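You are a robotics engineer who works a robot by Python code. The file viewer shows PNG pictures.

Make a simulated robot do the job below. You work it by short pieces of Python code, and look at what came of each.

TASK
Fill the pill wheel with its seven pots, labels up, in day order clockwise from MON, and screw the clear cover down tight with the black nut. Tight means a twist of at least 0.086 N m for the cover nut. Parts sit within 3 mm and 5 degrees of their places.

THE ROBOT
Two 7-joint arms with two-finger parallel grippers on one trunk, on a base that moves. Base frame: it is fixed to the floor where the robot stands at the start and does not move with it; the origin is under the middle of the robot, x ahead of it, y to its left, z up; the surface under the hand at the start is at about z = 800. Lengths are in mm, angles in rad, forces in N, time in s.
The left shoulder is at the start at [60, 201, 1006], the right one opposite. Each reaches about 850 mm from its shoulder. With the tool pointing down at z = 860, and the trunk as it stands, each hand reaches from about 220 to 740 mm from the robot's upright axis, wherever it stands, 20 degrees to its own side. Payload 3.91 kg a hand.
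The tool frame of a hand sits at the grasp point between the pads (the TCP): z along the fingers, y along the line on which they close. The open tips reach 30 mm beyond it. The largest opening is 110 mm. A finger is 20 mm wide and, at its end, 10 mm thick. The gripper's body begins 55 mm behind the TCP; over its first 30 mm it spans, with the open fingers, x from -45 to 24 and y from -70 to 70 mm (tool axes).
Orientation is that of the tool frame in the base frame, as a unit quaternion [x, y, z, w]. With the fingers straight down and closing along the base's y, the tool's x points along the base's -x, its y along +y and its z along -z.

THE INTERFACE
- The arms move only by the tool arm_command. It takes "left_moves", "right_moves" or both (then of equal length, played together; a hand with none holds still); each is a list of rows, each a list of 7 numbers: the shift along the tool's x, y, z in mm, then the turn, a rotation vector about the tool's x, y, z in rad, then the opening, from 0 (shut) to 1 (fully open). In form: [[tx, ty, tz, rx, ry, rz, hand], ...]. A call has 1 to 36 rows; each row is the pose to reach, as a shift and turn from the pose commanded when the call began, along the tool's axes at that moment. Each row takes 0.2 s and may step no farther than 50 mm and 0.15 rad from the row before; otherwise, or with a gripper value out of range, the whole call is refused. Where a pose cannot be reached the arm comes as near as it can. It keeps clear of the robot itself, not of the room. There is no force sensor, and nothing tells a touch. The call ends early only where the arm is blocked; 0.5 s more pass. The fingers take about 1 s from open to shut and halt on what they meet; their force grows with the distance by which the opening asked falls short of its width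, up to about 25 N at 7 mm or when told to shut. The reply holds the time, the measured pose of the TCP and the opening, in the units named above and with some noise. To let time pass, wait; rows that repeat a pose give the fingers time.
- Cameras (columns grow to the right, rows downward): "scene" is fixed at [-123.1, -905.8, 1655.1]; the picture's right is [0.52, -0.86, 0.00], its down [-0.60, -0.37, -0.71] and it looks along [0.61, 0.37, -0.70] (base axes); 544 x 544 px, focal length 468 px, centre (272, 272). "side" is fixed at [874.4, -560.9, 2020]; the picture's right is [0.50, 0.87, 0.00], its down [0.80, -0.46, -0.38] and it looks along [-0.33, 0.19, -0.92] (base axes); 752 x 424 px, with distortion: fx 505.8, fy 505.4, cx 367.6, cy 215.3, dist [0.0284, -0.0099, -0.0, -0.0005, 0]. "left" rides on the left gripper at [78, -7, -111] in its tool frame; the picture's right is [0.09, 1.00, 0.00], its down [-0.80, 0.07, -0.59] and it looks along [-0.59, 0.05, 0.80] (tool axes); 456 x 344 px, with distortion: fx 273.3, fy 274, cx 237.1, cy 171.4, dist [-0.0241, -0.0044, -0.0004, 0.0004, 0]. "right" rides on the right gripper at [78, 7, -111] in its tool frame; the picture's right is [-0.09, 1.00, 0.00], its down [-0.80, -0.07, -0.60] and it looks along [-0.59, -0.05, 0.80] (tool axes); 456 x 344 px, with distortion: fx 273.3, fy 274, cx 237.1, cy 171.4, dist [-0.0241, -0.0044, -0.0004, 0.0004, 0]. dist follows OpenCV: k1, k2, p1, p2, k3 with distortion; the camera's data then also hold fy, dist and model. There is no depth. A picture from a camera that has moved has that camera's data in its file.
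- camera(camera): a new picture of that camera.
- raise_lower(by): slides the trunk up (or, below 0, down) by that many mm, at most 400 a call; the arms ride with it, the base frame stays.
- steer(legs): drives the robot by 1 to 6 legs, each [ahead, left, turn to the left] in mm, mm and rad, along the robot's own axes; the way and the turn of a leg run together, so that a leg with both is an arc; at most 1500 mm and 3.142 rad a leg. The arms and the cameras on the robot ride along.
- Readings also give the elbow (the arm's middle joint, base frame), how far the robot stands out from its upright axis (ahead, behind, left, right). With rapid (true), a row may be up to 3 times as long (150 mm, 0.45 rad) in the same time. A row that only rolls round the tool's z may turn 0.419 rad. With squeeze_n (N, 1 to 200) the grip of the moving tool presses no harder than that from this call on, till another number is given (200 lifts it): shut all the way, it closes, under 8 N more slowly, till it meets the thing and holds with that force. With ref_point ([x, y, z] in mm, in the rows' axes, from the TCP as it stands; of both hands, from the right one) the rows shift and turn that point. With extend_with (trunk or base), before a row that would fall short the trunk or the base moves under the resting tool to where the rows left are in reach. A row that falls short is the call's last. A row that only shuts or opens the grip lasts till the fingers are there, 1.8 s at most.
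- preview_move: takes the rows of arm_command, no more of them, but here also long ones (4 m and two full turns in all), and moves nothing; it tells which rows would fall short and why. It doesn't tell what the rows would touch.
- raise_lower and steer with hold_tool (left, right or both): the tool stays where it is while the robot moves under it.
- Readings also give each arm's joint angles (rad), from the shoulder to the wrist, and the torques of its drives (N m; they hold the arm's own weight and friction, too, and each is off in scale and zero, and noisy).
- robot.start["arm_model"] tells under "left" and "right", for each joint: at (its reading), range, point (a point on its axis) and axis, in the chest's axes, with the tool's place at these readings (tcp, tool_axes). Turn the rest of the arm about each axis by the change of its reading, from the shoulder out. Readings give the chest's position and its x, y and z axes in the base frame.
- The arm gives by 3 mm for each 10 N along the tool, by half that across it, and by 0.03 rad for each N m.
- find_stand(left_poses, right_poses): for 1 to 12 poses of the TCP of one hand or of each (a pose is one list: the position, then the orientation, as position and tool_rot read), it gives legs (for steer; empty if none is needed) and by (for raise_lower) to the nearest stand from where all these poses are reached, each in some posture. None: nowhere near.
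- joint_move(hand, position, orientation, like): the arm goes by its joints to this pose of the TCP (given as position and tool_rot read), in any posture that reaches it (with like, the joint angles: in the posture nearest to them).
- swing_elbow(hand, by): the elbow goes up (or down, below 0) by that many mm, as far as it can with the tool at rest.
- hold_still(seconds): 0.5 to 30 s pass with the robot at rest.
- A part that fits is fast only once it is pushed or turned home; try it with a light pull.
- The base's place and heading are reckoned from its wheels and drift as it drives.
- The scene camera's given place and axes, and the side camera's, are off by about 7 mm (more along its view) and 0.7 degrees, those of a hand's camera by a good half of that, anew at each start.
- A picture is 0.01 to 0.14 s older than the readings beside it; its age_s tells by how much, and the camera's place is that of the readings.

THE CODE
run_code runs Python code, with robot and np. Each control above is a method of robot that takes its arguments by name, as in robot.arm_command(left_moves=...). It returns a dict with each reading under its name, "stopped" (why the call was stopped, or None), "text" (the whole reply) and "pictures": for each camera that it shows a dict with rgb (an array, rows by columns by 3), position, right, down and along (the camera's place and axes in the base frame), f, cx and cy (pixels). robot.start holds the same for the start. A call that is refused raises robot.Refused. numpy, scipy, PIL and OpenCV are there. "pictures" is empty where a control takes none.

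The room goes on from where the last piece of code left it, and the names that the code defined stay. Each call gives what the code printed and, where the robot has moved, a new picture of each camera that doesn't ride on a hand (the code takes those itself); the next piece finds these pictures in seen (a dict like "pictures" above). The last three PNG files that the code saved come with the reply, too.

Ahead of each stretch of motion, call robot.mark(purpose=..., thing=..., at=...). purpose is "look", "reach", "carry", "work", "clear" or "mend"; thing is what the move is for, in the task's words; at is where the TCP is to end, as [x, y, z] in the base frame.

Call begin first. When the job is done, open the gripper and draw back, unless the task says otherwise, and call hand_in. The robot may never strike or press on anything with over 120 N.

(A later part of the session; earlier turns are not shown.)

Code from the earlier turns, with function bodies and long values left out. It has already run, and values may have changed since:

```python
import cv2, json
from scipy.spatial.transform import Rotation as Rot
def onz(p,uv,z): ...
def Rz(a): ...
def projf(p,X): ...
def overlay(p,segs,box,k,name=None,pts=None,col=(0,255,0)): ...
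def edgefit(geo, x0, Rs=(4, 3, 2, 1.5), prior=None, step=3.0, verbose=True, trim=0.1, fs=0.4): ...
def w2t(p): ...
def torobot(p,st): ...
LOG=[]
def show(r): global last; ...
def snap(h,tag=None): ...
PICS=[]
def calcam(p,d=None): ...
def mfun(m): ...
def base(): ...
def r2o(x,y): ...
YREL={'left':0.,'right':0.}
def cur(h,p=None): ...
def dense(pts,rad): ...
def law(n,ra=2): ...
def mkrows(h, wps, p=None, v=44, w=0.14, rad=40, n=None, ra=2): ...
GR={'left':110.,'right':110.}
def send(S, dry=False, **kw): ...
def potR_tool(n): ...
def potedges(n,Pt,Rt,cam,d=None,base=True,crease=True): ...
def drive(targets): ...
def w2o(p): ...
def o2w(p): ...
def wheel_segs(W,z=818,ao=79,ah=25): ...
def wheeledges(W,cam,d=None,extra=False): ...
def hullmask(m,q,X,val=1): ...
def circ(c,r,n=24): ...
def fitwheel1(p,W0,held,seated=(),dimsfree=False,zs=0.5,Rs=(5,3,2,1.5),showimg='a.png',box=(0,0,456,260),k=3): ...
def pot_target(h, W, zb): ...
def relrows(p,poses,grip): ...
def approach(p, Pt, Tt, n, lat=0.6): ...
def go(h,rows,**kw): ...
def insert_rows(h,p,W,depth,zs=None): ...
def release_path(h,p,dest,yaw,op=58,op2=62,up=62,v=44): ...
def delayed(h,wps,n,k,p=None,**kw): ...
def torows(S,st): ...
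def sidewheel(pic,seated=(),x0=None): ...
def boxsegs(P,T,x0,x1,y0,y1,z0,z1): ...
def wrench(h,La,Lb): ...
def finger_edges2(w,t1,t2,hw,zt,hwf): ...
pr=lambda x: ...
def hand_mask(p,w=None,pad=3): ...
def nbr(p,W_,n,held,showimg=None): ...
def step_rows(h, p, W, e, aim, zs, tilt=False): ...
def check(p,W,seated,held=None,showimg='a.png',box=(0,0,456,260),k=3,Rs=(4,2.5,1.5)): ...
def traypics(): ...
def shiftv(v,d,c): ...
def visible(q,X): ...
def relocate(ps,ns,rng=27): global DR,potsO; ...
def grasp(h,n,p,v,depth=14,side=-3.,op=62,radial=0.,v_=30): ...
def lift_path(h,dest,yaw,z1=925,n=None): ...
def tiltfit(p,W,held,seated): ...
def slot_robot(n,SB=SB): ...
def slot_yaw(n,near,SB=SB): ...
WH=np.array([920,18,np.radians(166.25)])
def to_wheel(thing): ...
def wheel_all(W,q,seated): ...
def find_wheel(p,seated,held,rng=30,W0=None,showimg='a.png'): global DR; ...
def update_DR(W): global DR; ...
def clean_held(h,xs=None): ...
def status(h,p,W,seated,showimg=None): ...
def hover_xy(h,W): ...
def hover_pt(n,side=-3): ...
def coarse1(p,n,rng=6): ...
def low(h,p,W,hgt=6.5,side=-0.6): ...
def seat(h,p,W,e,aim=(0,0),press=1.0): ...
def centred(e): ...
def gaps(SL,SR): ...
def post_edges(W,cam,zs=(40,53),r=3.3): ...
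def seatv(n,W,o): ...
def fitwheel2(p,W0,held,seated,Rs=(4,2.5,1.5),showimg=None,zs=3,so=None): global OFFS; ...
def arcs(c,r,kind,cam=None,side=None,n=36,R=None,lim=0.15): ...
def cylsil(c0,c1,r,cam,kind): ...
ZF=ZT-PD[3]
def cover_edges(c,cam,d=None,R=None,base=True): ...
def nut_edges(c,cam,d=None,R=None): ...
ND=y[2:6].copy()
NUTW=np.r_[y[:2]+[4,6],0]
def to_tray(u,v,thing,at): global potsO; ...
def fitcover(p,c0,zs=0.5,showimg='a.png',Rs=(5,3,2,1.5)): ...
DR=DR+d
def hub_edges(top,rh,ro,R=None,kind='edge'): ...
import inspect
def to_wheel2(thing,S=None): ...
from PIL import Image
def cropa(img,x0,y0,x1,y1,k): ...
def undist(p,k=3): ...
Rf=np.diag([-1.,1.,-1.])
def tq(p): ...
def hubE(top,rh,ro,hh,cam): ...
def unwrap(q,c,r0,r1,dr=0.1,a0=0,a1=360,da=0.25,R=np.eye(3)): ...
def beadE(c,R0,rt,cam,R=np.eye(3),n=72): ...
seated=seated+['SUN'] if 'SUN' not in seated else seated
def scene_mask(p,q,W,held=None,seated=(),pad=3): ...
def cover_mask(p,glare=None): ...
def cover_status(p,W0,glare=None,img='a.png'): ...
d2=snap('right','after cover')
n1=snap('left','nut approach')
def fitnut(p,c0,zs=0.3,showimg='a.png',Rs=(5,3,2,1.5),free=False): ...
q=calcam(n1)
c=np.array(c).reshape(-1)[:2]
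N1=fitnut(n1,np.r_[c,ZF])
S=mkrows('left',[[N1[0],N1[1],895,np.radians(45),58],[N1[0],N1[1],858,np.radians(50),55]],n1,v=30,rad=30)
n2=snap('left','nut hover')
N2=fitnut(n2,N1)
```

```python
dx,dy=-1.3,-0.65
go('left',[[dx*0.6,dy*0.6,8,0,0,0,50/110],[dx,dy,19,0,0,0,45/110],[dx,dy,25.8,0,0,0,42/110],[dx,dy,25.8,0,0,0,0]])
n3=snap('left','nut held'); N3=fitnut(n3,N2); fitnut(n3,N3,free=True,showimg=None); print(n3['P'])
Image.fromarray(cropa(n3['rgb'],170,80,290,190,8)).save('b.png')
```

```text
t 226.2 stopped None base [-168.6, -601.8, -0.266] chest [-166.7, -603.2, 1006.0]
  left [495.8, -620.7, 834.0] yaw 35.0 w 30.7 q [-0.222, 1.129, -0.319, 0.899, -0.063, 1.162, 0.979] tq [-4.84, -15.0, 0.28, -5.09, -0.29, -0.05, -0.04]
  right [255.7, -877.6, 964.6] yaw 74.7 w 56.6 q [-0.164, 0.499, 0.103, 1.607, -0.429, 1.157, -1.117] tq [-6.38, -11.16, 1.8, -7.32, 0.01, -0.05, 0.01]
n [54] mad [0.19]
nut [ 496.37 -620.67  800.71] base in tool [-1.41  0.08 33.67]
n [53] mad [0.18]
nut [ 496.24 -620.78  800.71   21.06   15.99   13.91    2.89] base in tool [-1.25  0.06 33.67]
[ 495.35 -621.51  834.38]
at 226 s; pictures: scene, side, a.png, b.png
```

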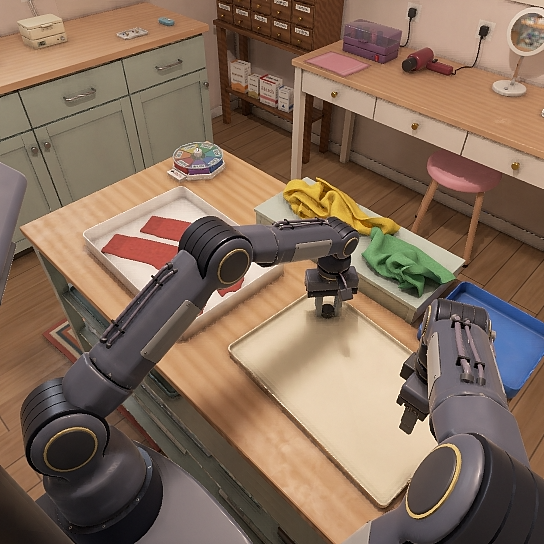

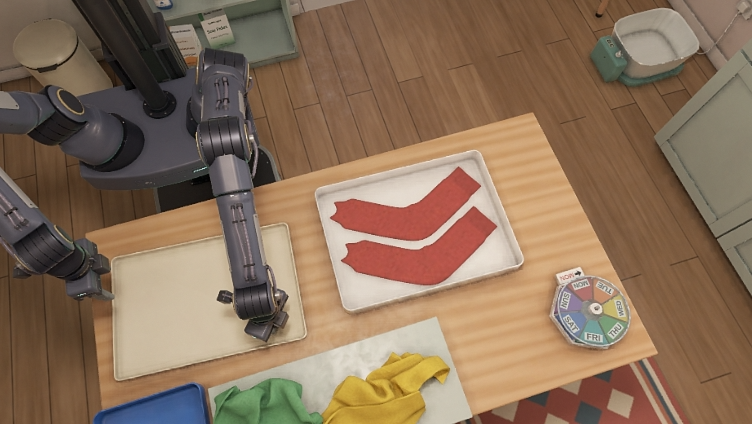

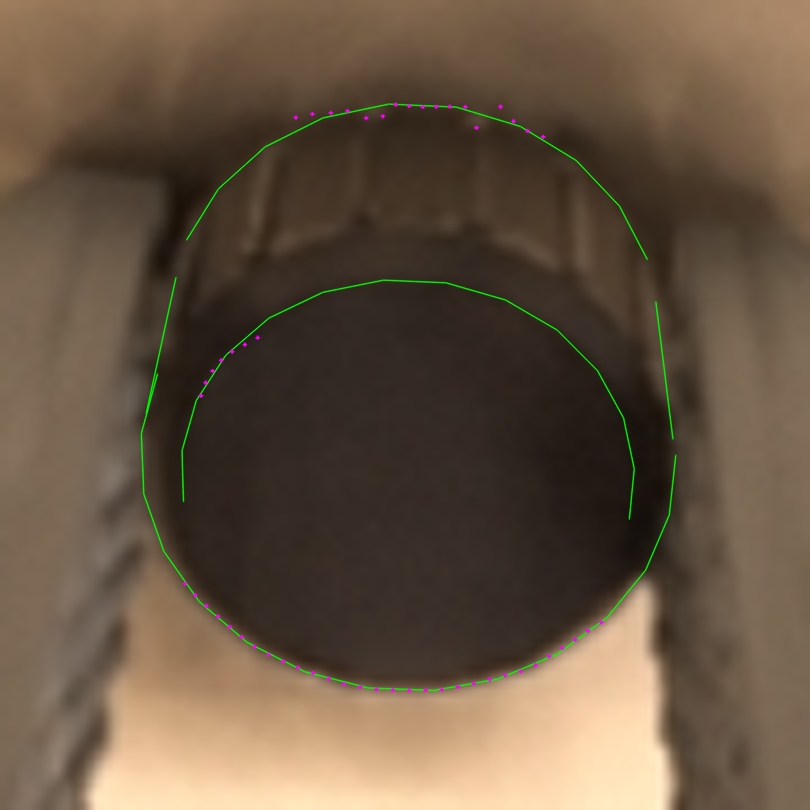

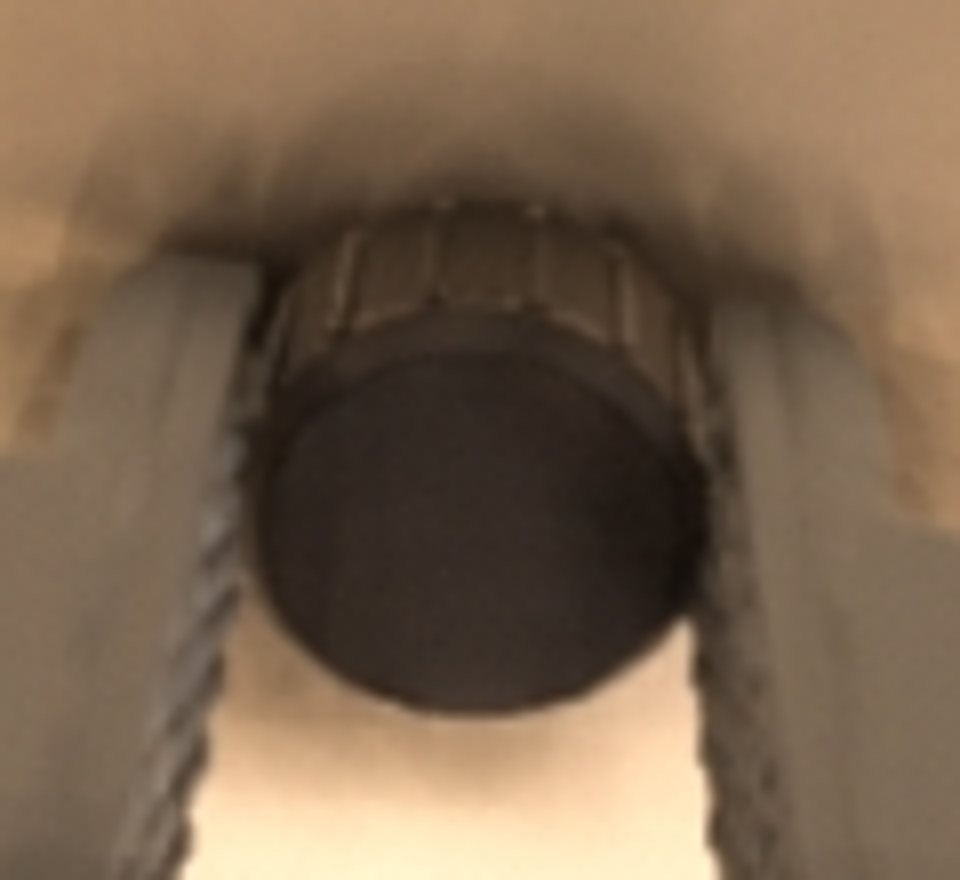

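```python
m=w2o(WH)
robot.mark(purpose='carry',thing='black nut to the pill wheel',at=[float(m[0]),float(m[1]),945.])
P=cur('left',n3)[0]
S=mkrows('left',[[P[0],P[1],885,YREL['left']+0.15,0],[*r2o(465,75),945,np.radians(125),0]],n3,rad=40,ra=2)
print(S[0].round(1)); send({'left':S})
n4=snap('left','nut carry'); print(last["left joints allow a turn about the tool's z of"])
Image.fromarray(cropa(n4['rgb'],170,80,290,190,8)).save('b.png')
```

```text
[[ 495.3 -621.5  848.1    0.9    0. ]
 [ 490.5 -622.3  870.     1.     0. ]
 [ 475.2 -624.8  888.3    1.1    0. ]
 [ 454.7 -628.1  897.6    1.3    0. ]
 [ 432.9 -631.7  904.4    1.4    0. ]
 [ 411.  -635.2  911.1    1.5    0. ]
 [ 389.1 -638.8  917.9    1.7    0. ]
 [ 367.3 -642.3  924.7    1.8    0. ]
 [ 345.4 -645.9  931.5    1.9    0. ]
 [ 323.5 -649.4  938.2    2.1    0. ]
 [ 309.  -651.8  942.7    2.1    0. ]
 [ 301.7 -653.   945.     2.2    0. ]]
rows 12 preview: every row is in reach
t 229.0 stopped None base [-168.6, -601.8, -0.266] chest [-166.7, -603.5, 1005.6]
  left [302.3, -651.4, 942.3] yaw 109.8 w 30.7 q [-0.866, 0.698, -0.698, 1.628, 0.101, 1.04, 2.402] tq [-2.93, -9.6, -0.34, -5.35, 0.14, -0.03, 0.03]
  right [255.6, -877.7, 964.6] yaw 74.7 w 56.6 q [-0.164, 0.501, 0.103, 1.606, -0.429, 1.159, -1.117] tq [-6.61, -11.29, 1.76, -7.18, 0.01, -0.11, 0.05]
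[6.109, -1.396]
at 229 s; pictures: scene, side, b.png
```

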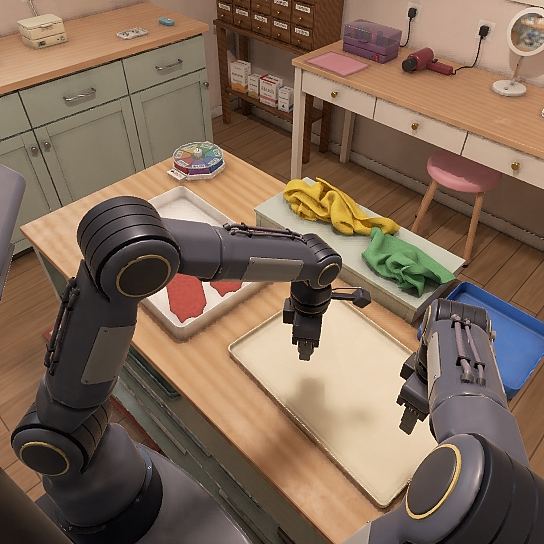

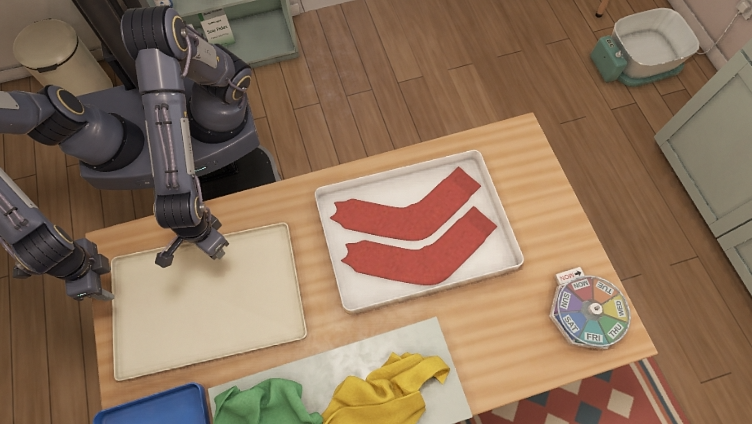

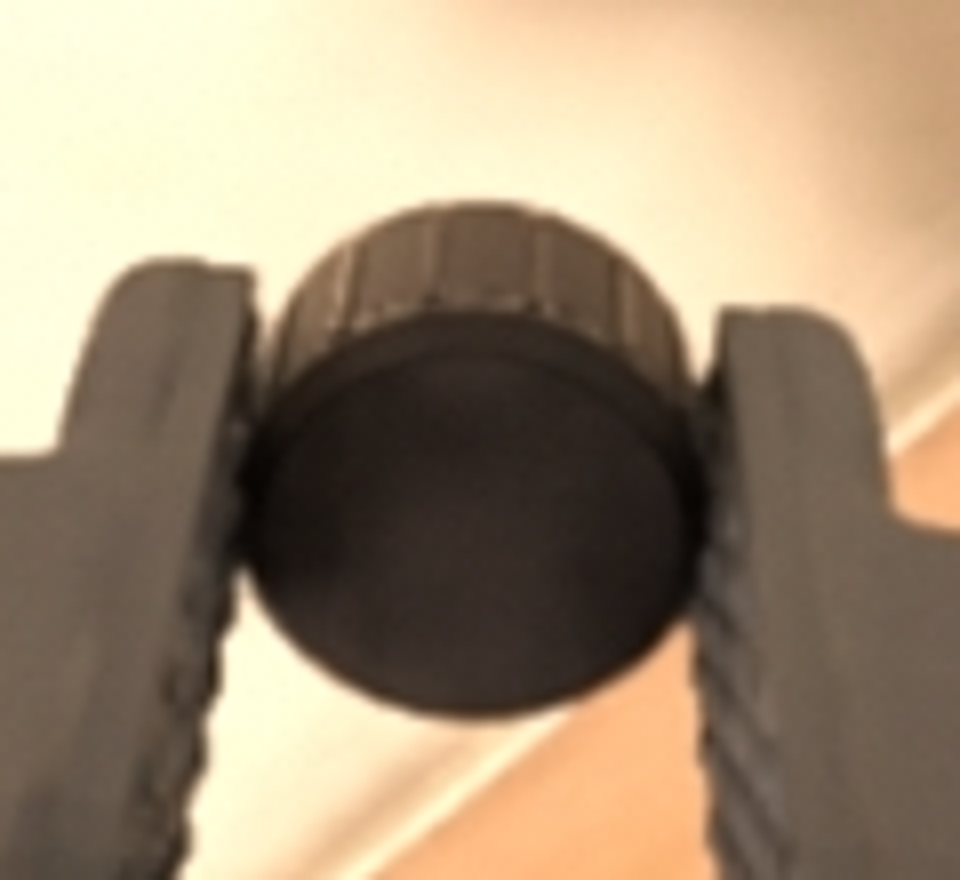

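```python
def nutE(b,r,hs,rt,ht,cam):
    b=np.array(b,float); sh=b-[0,0,hs]; top=b-[0,0,ht]
    return arcs(b,r,('lum',-1,sh[None]),cam,'near',R=Rf,n=48,lim=0.3)+arcs(sh,r,('lum',-1,sh[None]),cam,'near',R=Rf,n=48,lim=0.4)+arcs(sh,r,('lum',-1,sh[None]),cam,'far',R=Rf,n=48,lim=0.3)+arcs(top,rt,('lum',-1,top[None]),cam,'near',R=Rf,n=48,lim=0.3)
q=tq(n4); mf=mfun(hand_mask(n4,pad=1))
for zb in (32.5,33.3,34):
    g=lambda x:[(q,nutE([x[0],x[1],zb],x[2],x[3],13.7,x[4],q['position']),mf)]
    x,info=edgefit(g,[-1.2,0,15.9,17,19.5],Rs=(3,2,1.5),step=1.5,verbose=False,prior=lambda x:[(x[4]-19.5)*0.05])
    print(zb,x,[len(r) for r in info['rs']],np.median(abs(info['rs'][0])).round(2))
    if zb==33.3: overlay(q,[(e[0],e[1]) for e in g(x)[0][1] if e[2]],(185,95,275,180),10,'a.png',pts=info['M'][0][2])
ims=[]
for i in (15,16,14,18):
    ims.append(PICS[i]['rgb'][:230])
Image.fromarray(np.vstack([np.hstack(ims[:2]),np.hstack(ims[2:])])).resize((1824,920),Image.BICUBIC).save('b.png')
Image.fromarray(cropa(d2['rgb'],195,145,315,215,10)).save('c.png')
```

```text
32.5 [-1.33 -0.01 16.12 17.02 17.34] [112] 0.07
33.3 [-1.76  0.01 16.21 17.12 17.27] [112] 0.07
34 [-2.13  0.02 16.29 17.2  17.21] [112] 0.07
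at 229 s; pictures: a.png, b.png, c.png
```

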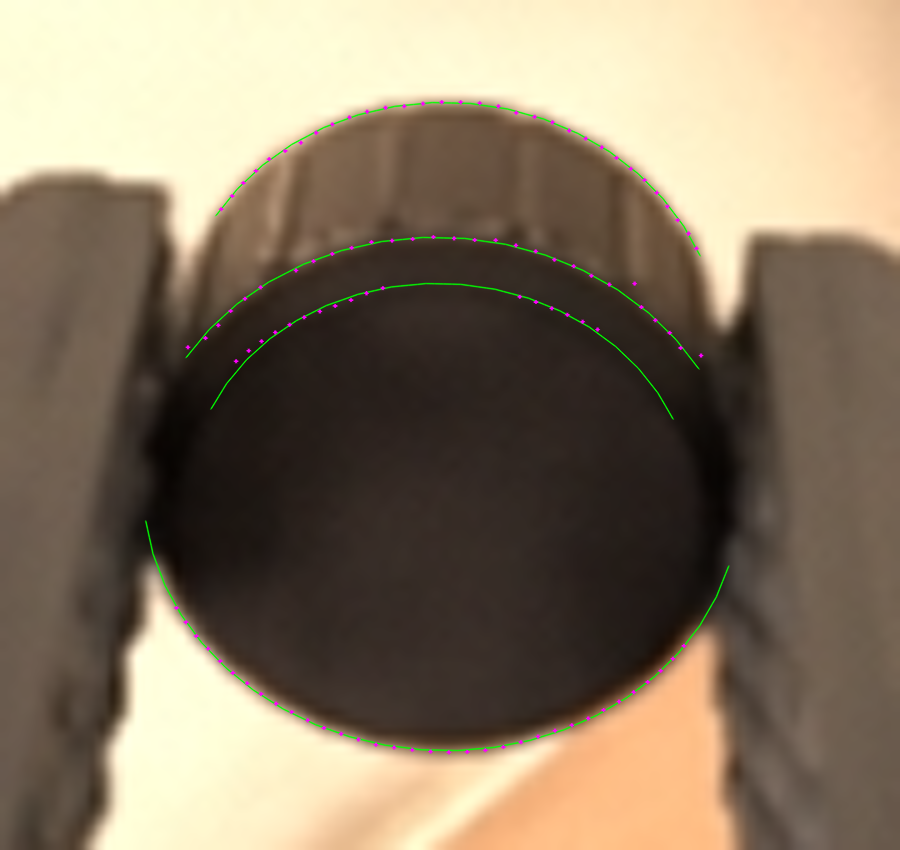

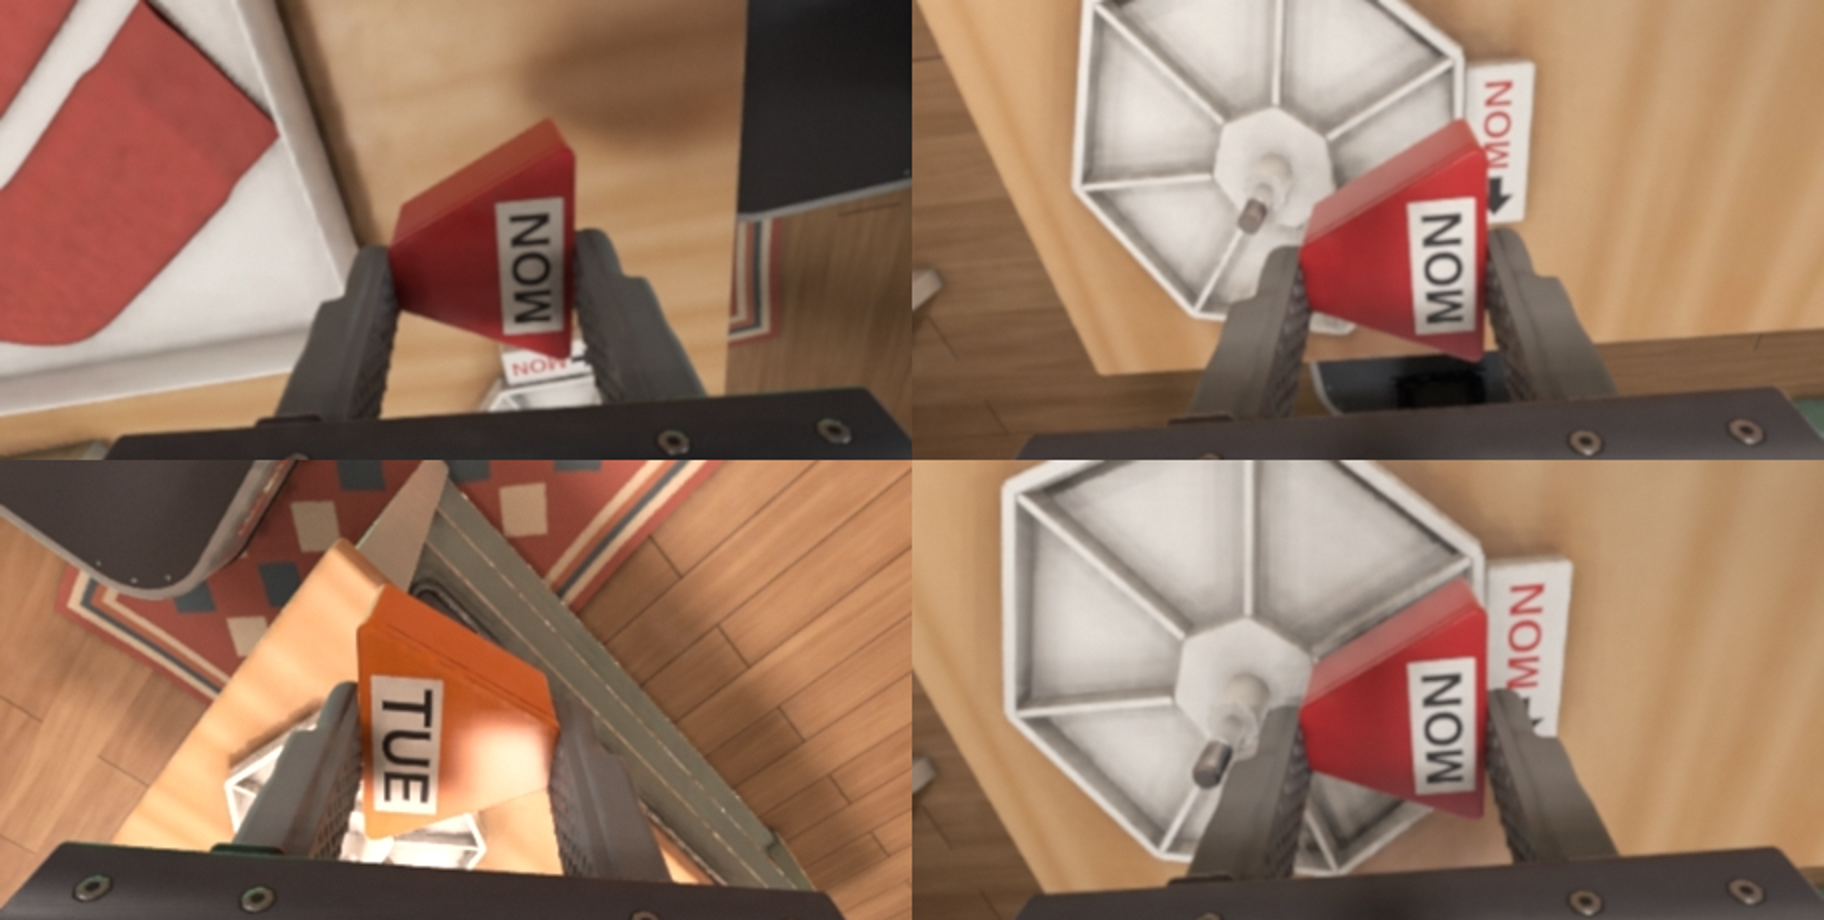

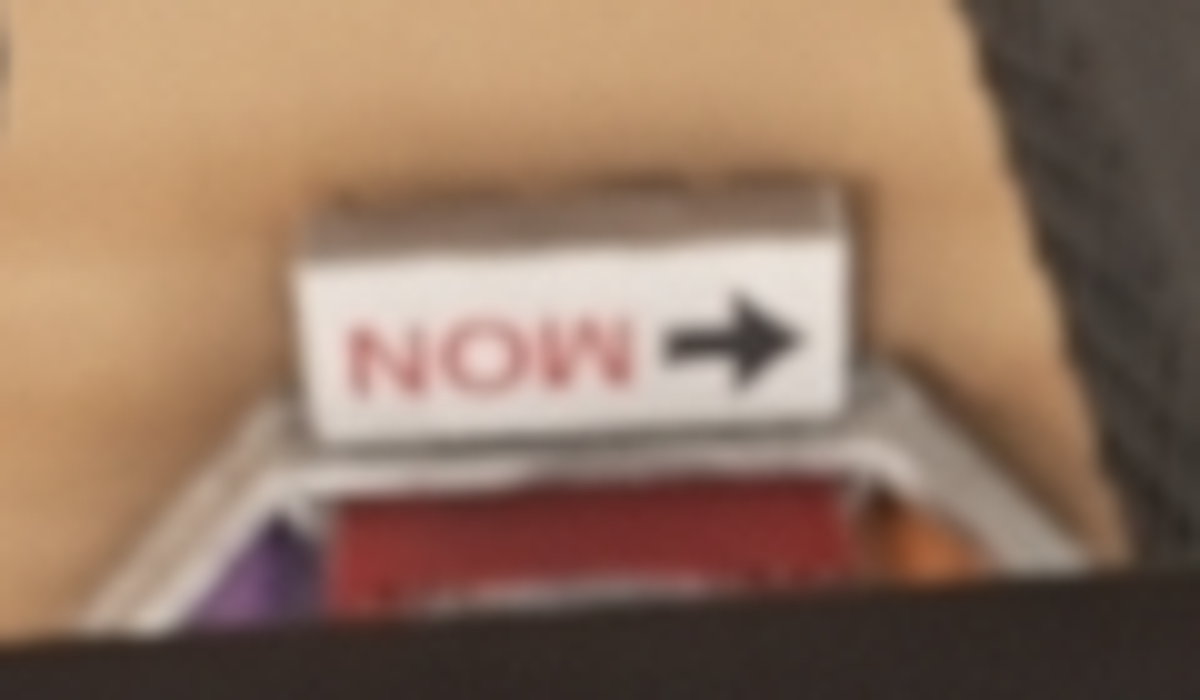

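```python
NUT=np.array([-1.6,0.0,33.1])
def wloc(X,W): return (np.atleast_2d(X)-[W[0],W[1],W[3]])@Rz(W[2])
Wd=np.r_[887.7,20.6,np.radians(164.0),818.1]; q=calcam(d2)
pts=np.array([[298,263],[846,233],[322,440],[845,412]])/10+[195,145]-0.5
for z in (808,810,812,814,816):
    print(z,wloc(onz(q,pts,z),Wd)[:,:2].round(1).tolist())
print('bottom',wloc(onz(q,np.array([[320,205],[835,180]])/10+[195,145]-0.5,800),Wd).round(1))
for i,uv in ((16,[[311.5,31.5],[306,109.5],[278,34]]),(18,[[330,49.5],[322.5,138.5],[288,51.5]])):
    p=PICS[i]; q=calcam(p)
    Wp=find_wheel(p,[],None,W0=np.r_[WH[:3],817.8],showimg=None,rng=36)
    for dz in(-10,-8,-6,-4): print(i,dz,wloc(onz(q,np.array(uv)-0.25,Wp[3]+dz),Wp)[:,:2].round(1).tolist())
```

```text
808 [[104.3, 34.6], [104.7, -32.3], [76.0, 34.2], [76.6, -32.8]]
810 [[105.8, 34.4], [106.2, -32.0], [77.7, 33.9], [78.3, -32.6]]
812 [[107.2, 34.1], [107.6, -31.7], [79.3, 33.7], [79.9, -32.3]]
814 [[108.7, 33.9], [109.1, -31.5], [81.0, 33.5], [81.6, -32.0]]
816 [[110.1, 33.7], [110.6, -31.2], [82.7, 33.3], [83.3, -31.8]]
bottom [[107.2  31.9 -18.1]
 [107.  -31.8 -18.1]]
wheel [915.19  12.79] 166.33 817.4 n [396] mad [0.1] {}
wheel [915.19  12.79] 166.33 817.4 n [391] mad [0.09] {}
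coarse (np.float64(-6.0), np.float64(-6.0)) shift [-4.81 -5.21] 0.08
16 -10 [[109.1, 31.1], [109.1, -35.3], [82.5, 31.2]]
16 -8 [[108.6, 31.4], [108.6, -34.3], [82.3, 31.6]]
16 -6 [[108.1, 31.8], [108.1, -33.4], [82.0, 32.0]]
16 -4 [[107.7, 32.2], [107.7, -32.5], [81.8, 32.3]]
wheel [915.94  12.49] 166.26 817.4 n [506] mad [0.12] {}
wheel [915.93  12.49] 166.25 817.4 n [494] mad [0.12] {}
coarse (np.float64(-3.0), np.float64(-3.0)) shift [-4.07 -5.51] 0.0
18 -10 [[109.1, 31.8], [109.7, -31.8], [82.6, 32.8]]
18 -8 [[108.5, 32.2], [109.1, -30.7], [82.3, 33.2]]
18 -6 [[107.9, 32.6], [108.5, -29.6], [82.0, 33.6]]
18 -4 [[107.3, 33.1], [107.9, -28.4], [81.7, 34.0]]
at 229 s; pictures: none, as the robot has not moved
```

```python
e_=w2o(np.r_[NUTW[:2],0])[:2]; DR[:2]+=N2[:2]-e_; print('DR',DR,'stand',w2t(o2w(base())))
to_wheel2('black nut to the pill wheel')
w1=snap('left','nut at wheel'); w1r=snap('right','nut at wheel')
Image.fromarray(np.hstack([w1['rgb'],w1r['rgb']])).resize((1824,688),Image.LANCZOS).save('b.png')
```

```text
DR [-38.06  41.92  -0.04] stand [  47.14 -656.43]
[[-86.83 998.54  -0.  ]
 [  0.   581.19  -1.57]]
t 238.1 stopped None base [469.9, 656.9, -1.849] chest [468.3, 655.7, 1005.9]
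  left [415.4, 188.2, 943.9] yaw 18.9 w 30.7 q [-0.866, 0.698, -0.696, 1.627, 0.101, 1.042, 2.398] tq [-3.67, -9.47, -0.21, -5.46, -0.12, -0.06, 0.06]
  right [188.9, 237.4, 965.3] yaw -16.1 w 56.6 q [-0.164, 0.499, 0.103, 1.606, -0.429, 1.159, -1.117] tq [-6.41, -11.34, 1.96, -7.1, 0.03, 0.0, 0.02]
corner [325.44 726.09] -90.6
[[ 33.45 489.75   0.01]]
t 241.1 stopped None base [941.9, 497.0, -1.828] chest [937.3, 493.4, 1006.3]
  left [890.0, 24.5, 943.4] yaw 19.7 w 30.7 q [-0.866, 0.698, -0.696, 1.627, 0.101, 1.042, 2.4] tq [-3.67, -9.2, -0.61, -5.26, -0.22, 0.02, 0.06]
  right [662.7, 70.5, 963.7] yaw -15.3 w 56.6 q [-0.164, 0.499, 0.103, 1.606, -0.429, 1.159, -1.117] tq [-6.07, -11.66, 1.95, -7.16, 0.08, -0.13, -0.02]
aim [815. 690.] got [820.69 693.99] -89.7
at 241 s; pictures: scene, side, b.png
```

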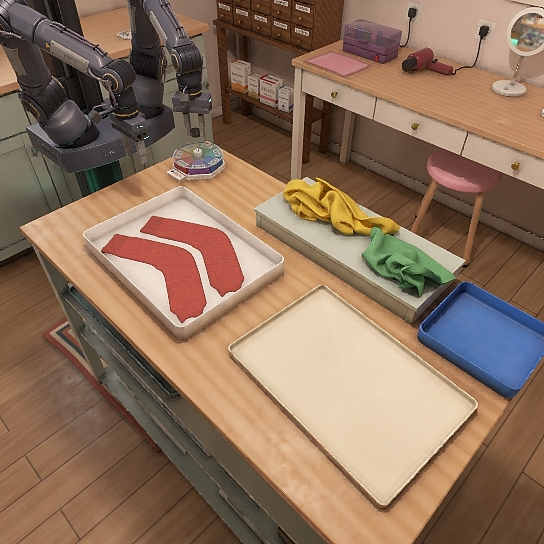

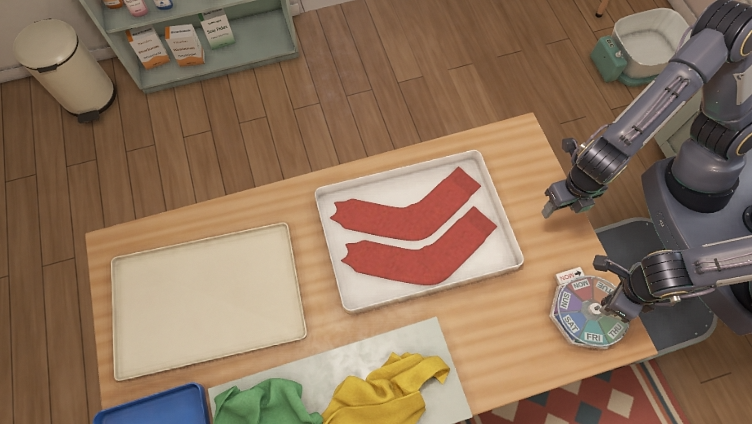

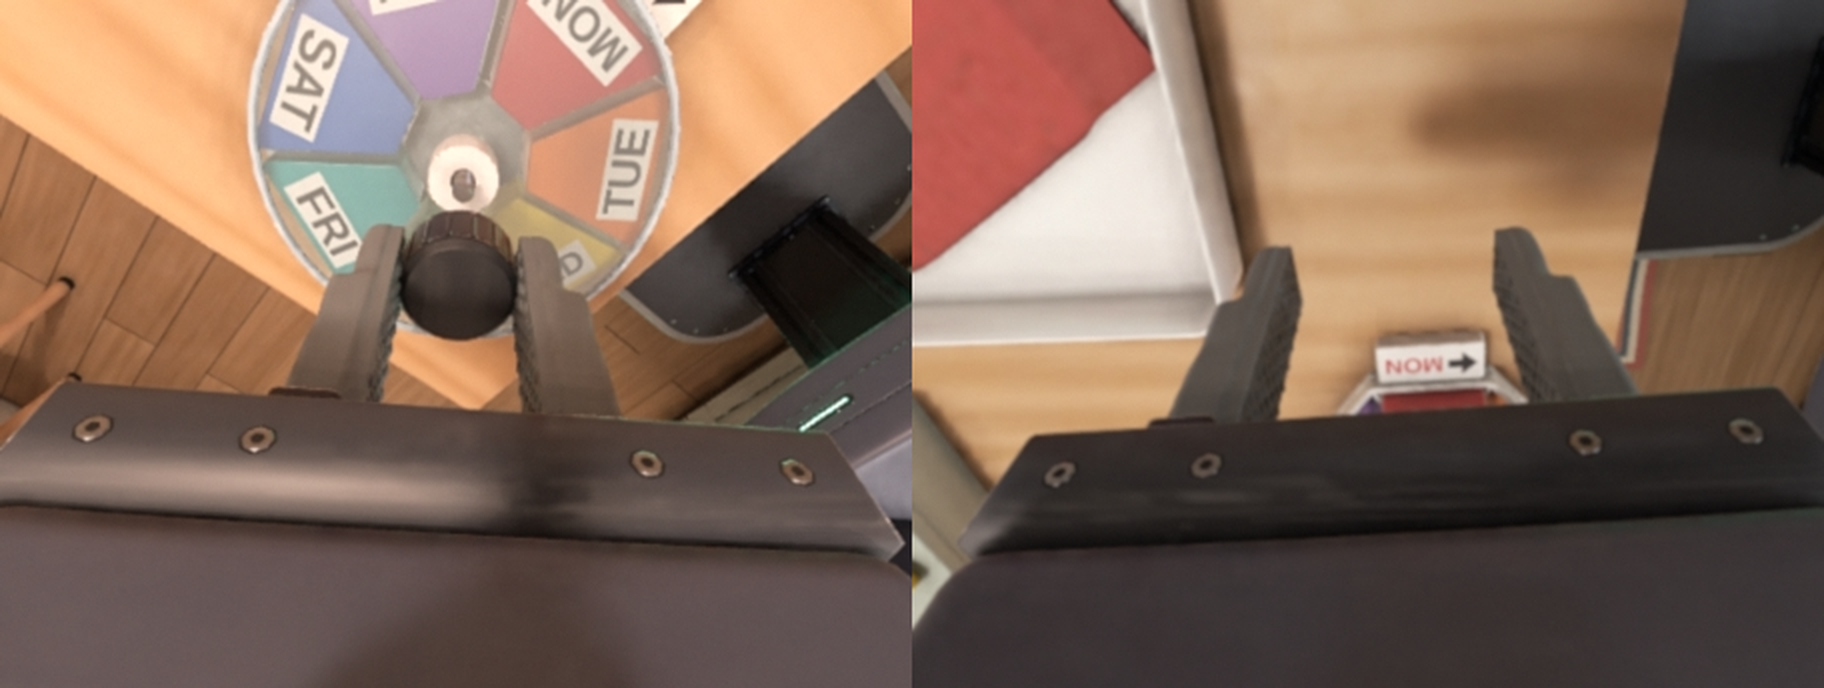

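```python
def nut_mask(p,W,nut=True,glare=None):
    q=tq(p); m=np.zeros(p['rgb'].shape[:2],np.uint8)
    if nut: hullmask(m,q,np.vstack([circ(NUT,16.5),circ(NUT-[0,0,17.5],16.5)]))
    m=cv2.dilate(m,np.ones((5,5),np.uint8)); m0=m.copy()
    q=calcam(p); hullmask(m,q,np.vstack([circ([W[0],W[1],W[3]+22],15),circ([W[0],W[1],W[3]+41],15)]))
    a=np.radians(np.arange(0,361,3)); uv=projf(q,np.c_[W[0]+82.2*np.cos(a),W[1]+82.2*np.sin(a),W[3]+24+0*a])
    cv2.polylines(m,[np.round(uv).astype(np.int32)],True,1,9)
    if glare: cv2.circle(m,glare[:2],glare[2],1,-1)
    return m,m0
def nut_status(p,W0,img='a.png',nut=True,glare=None,cov=True):
    p['xmask']=nut_mask(p,W0,nut,glare)[0]
    W_=fitwheel2(p,W0,None,seated,Rs=(5,3)); p['xmask'],m0=nut_mask(p,W_,nut,glare)
    W_=fitwheel2(p,W_,None,seated,Rs=(2,1.5),showimg=img)
    st=p['T'].T@(np.r_[W_[:2],W_[3]+54.5]-p['P']); ax=p['T'].T@[0,0,1]
    print('stud top in tool',st,'minus nut base',st-NUT,'wheel axis in tool (deg)',np.degrees(ax[:2]))
    if cov:
        q=calcam(p); mf=mfun(m0|hand_mask(p,pad=4))
        g=lambda x:[(q,beadE(x[:3],82.25,x[3],q['position']),mf)]
        x,info=edgefit(g,[W_[0],W_[1],W_[3]+24,1.7],Rs=(2,1.2),step=2,verbose=False)
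        print('cover bead centre vs wheel',wloc(x[:3],W_).round(2),x[3].round(2),[len(r) for r in info['rs']],np.median(abs(info['rs'][0])).round(2))
    return W_,st
q=calcam(w1); c=onz(q,[[463/2,178/2]],818+40)[0]; print(c)
Wn,stn=nut_status(w1,np.r_[c[:2],np.radians(163.8),818.0])
wr=torobot(Wn[:3],base()); print('wheel in robot',wr[:2],np.degrees(wr[2]))
q=calcam(w1r); print('tab by right cam',wloc(onz(q,np.array([[1376-912,346],[1486-912,340]])/2-0.25,813),Wn).round(1))
def tabpose(W,al=np.radians(32),R0=94.5,h0=8.5,back=0):
    r=np.array([np.cos(W[2]),np.sin(W[2]),0]); up=np.array([0,0,1.])
    z=-(up*np.cos(al)+r*np.sin(al)); x=r*np.cos(al)-up*np.sin(al); T=np.c_[x,np.cross(z,x),z]
    tip=np.r_[W[:2],W[3]-18+h0]+R0*r
    return tip-(30+back)*z,T
def path6(P,T,op,wps,v=40,w=0.13,n=None,rad=30):
    # wps: (P,T,op); the turn is shared out along the way
    D=dense([np.r_[P,0,op]]+[np.r_[a,(i+1)*1e-3,o] for i,(a,b,o) in enumerate(wps)],rad)
    from scipy.spatial.transform import Slerp
    sl=Slerp(np.arange(len(wps)+1)*1e-3,Rot.from_matrix([T]+[b for a,b,o in wps])); Rs_=sl(np.clip(D[:,3],0,len(wps)*1e-3))
    c=np.r_[0,np.cumsum(np.maximum(np.linalg.norm(np.diff(D[:,:3],axis=0),axis=1)/v,(Rs_[:-1].inv()*Rs_[1:]).magnitude()/w))]
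    if n is None:
        n=2
        while law(n,2)[1]<c[-1]: n+=1
    f=law(n,2)[0]*c[-1]; S=np.array([np.interp(f,c,D[:,k]) for k in range(5)]).T
    Ts=sl(np.clip(S[:,3],0,len(wps)*1e-3)).as_matrix()
    return relrows((P,T),[(s_[:3],t_) for s_,t_ in zip(S,Ts)],S[:,4])
Pa,Ta=tabpose(Wn,back=45); Pb,Tb=tabpose(Wn,back=16); Pc,Tc=tabpose(Wn)
print(Pa,Pb,Pc)
rowsR=path6(w1r['P'],w1r['T'],57,[(Pa,Ta,88),(Pb,Tb,88)]); print(np.round(rowsR,2))
print(robot.preview_move(right_moves=rowsR+relrows(w1r,[(Pc,Tc)],88))['text'][:600])
```

```text
[884.65  20.22 858.  ]
wheel [885.86  20.95] 164.07 816.6 n [0, 374] mad [0.18] {'MON': [-0.2, -0.7], 'TUE': [0.4, -0.9], 'WED': [-0.4, -0.6], 'THU': [0.2, -0.3], 'FRI': [-0.3, 0.1], 'SAT': [0.7, 0.3], 'SUN': [0.3, 0.6]}
wheel [885.84  20.89] 164.04 816.7 n [0, 367] mad [0.12] {'MON': [-0.2, -0.6], 'TUE': [0.3, -1.0], 'WED': [-0.5, -0.6], 'THU': [0.2, -0.3], 'FRI': [-0.4, 0.1], 'SAT': [0.6, 0.5], 'SUN': [0.3, 0.3]}
stud top in tool [ 4.62 -0.07 71.  ] minus nut base [ 6.22 -0.07 37.9 ] wheel axis in tool (deg) [ 0.01 -0.15]
cover bead centre vs wheel [[-1.64 -0.77 23.79]] 1.21 [275] 0.14
wheel in robot [469.57  73.6 ] -90.83637798258921
tab by right cam [[109.9  32.8  -3.7]
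 [109.6 -33.4  -3.7]]
[756.77  57.8  870.77] [771.55  53.58 846.18] [779.7   51.24 832.61]
[[  -6.46    0.89    6.38   -0.     -0.04    0.      0.54]
 [ -19.39    2.66   19.13   -0.     -0.11    0.      0.58]
 [ -38.78    5.31   38.26   -0.     -0.23    0.01    0.63]
 [ -58.17    7.97   57.38   -0.     -0.34    0.01    0.69]
 [ -77.09   10.55   76.11   -0.     -0.46    0.01    0.75]
 [ -89.81   11.98   90.     -0.     -0.56    0.01    0.78]
 [-104.05   12.9   108.53   -0.     -0.56    0.01    0.8 ]
 [-110.43   12.97  118.35   -0.     -0.56    0.01    0.8 ]]
every row is in reach
at 241 s; pictures: scene, side, a.png
```

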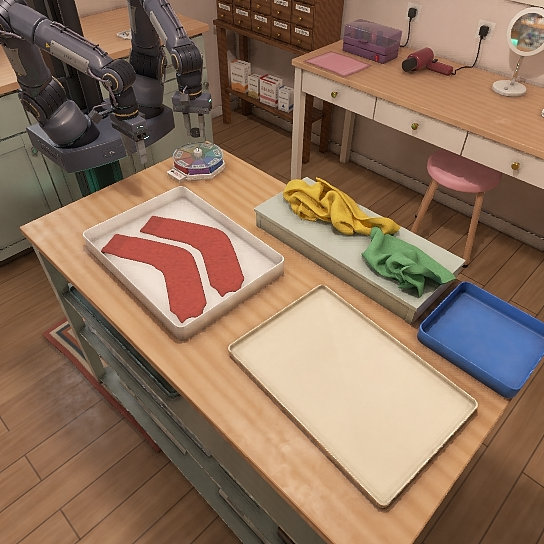

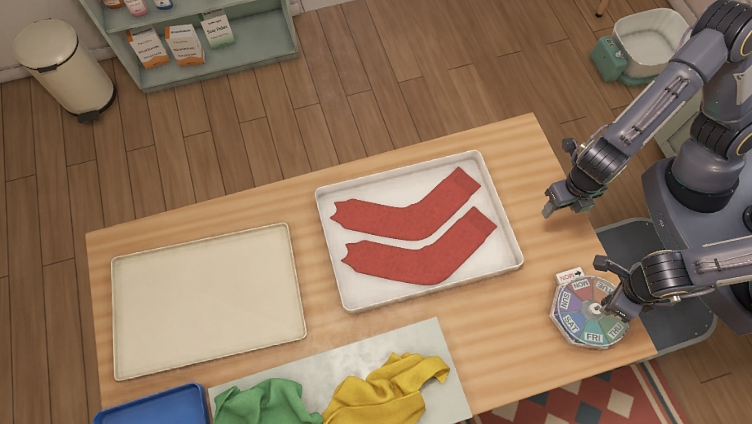

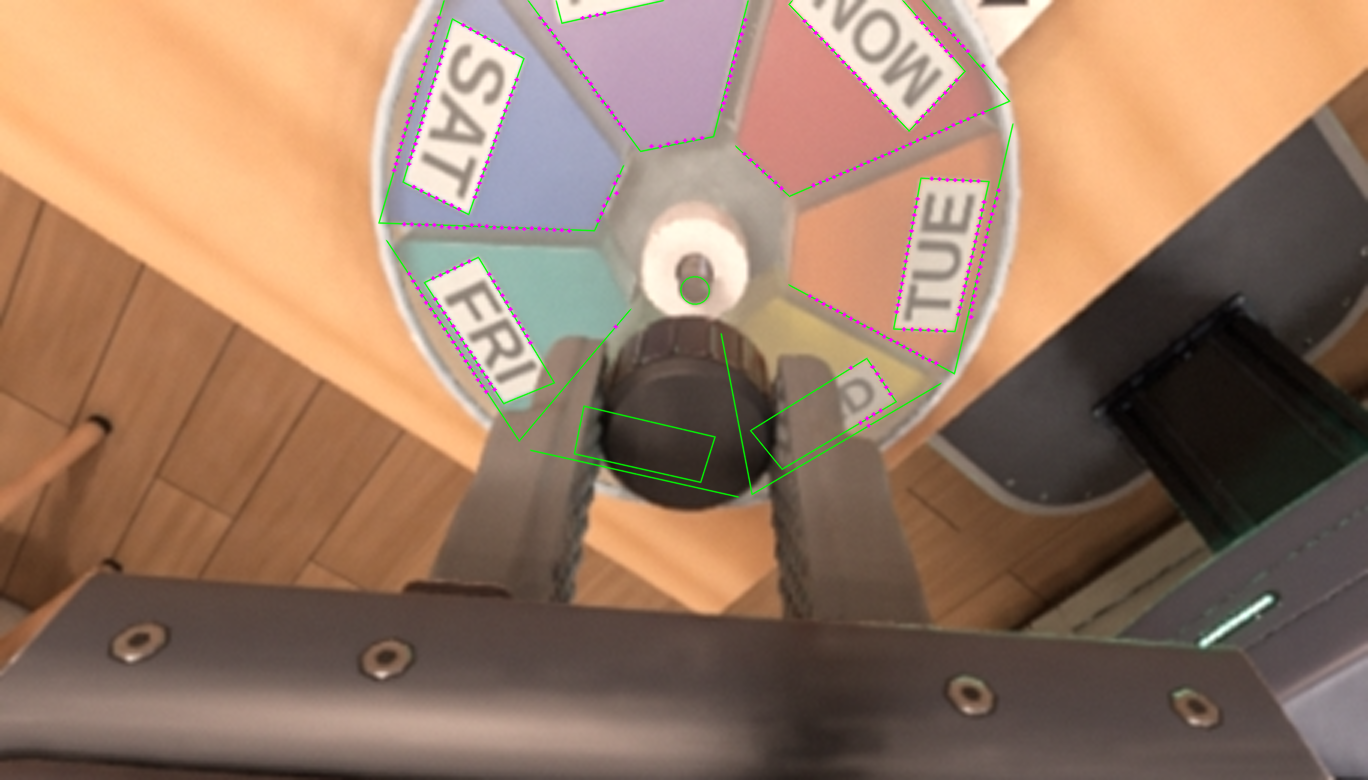

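```python
Wq=Wn.copy(); Wq[3]=817.6
Pa,Ta=tabpose(Wq,back=45); Pb,Tb=tabpose(Wq,back=16); Pc,Tc=tabpose(Wq)
rowsR=path6(w1r['P'],w1r['T'],57,[(Pa,Ta,88),(Pb,Tb,88)]); n=len(rowsR)
f=law(n,2)[0]; rowsL=[[float(6.2*min(1,1.4*a)),float(-0.1*a),float(31*a),0,0,0,0] for a in f]
robot.mark(purpose='reach',thing="pill wheel's MON tab, to hold the wheel, with the black nut coming down over the stud",at=[float(v) for v in Pc])
print(robot.preview_move(left_moves=rowsL,right_moves=rowsR)['text'][:200])
show(robot.arm_command(left_moves=rowsL,right_moves=rowsR)); GR['right']=88.
w2=snap('left','nut low'); w2r=snap('right','tab near')
Wn2,stn2=nut_status(w2,Wn)
Image.fromarray(cropa(w2r['rgb'],80,0,400,230,4)).save('b.png')
```

```text
every row is in reach
t 243.8 stopped None base [941.7, 497.0, -1.828] chest [937.5, 493.2, 1006.3]
  left [883.3, 20.9, 911.8] yaw 19.7 w 30.7 q [-0.833, 0.759, -0.672, 1.644, 0.129, 0.963, 2.388] tq [-3.48, -10.17, -0.4, -4.83, -0.02, -0.1, 0.04]
  right [772.1, 53.1, 847.8] yaw -15.7 w 87.7 q [0.122, 0.761, 0.335, 1.778, -0.049, 0.595, -1.401] tq [-7.21, -13.55, 2.79, -4.74, 0.28, -0.15, 0.03]
wheel [884.74  21.18] 164.1 818.2 n [0, 479] mad [0.18] {'MON': [-0.2, -0.7], 'TUE': [0.4, -0.9], 'WED': [-0.4, -0.6], 'THU': [0.2, -0.3], 'FRI': [-0.3, 0.1], 'SAT': [0.6, 0.3], 'SUN': [0.3, 0.6]}
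wheel [884.66  21.11] 164.04 818.4 n [0, 486] mad [0.15] {'MON': [-0.2, -0.7], 'TUE': [0.3, -1.0], 'WED': [-0.4, -0.6], 'THU': [0.2, -0.5], 'FRI': [-0.5, 0.1], 'SAT': [0.5, 0.4], 'SUN': [0.4, 0.7]}
stud top in tool [-1.46  0.43 39.19] minus nut base [0.14 0.43 6.09] wheel axis in tool (deg) [-0.03 -0.06]
cover bead centre vs wheel [[-1.54 -0.83 23.95]] 1.13 [322] 0.18
at 244 s; pictures: scene, side, a.png, b.png
```

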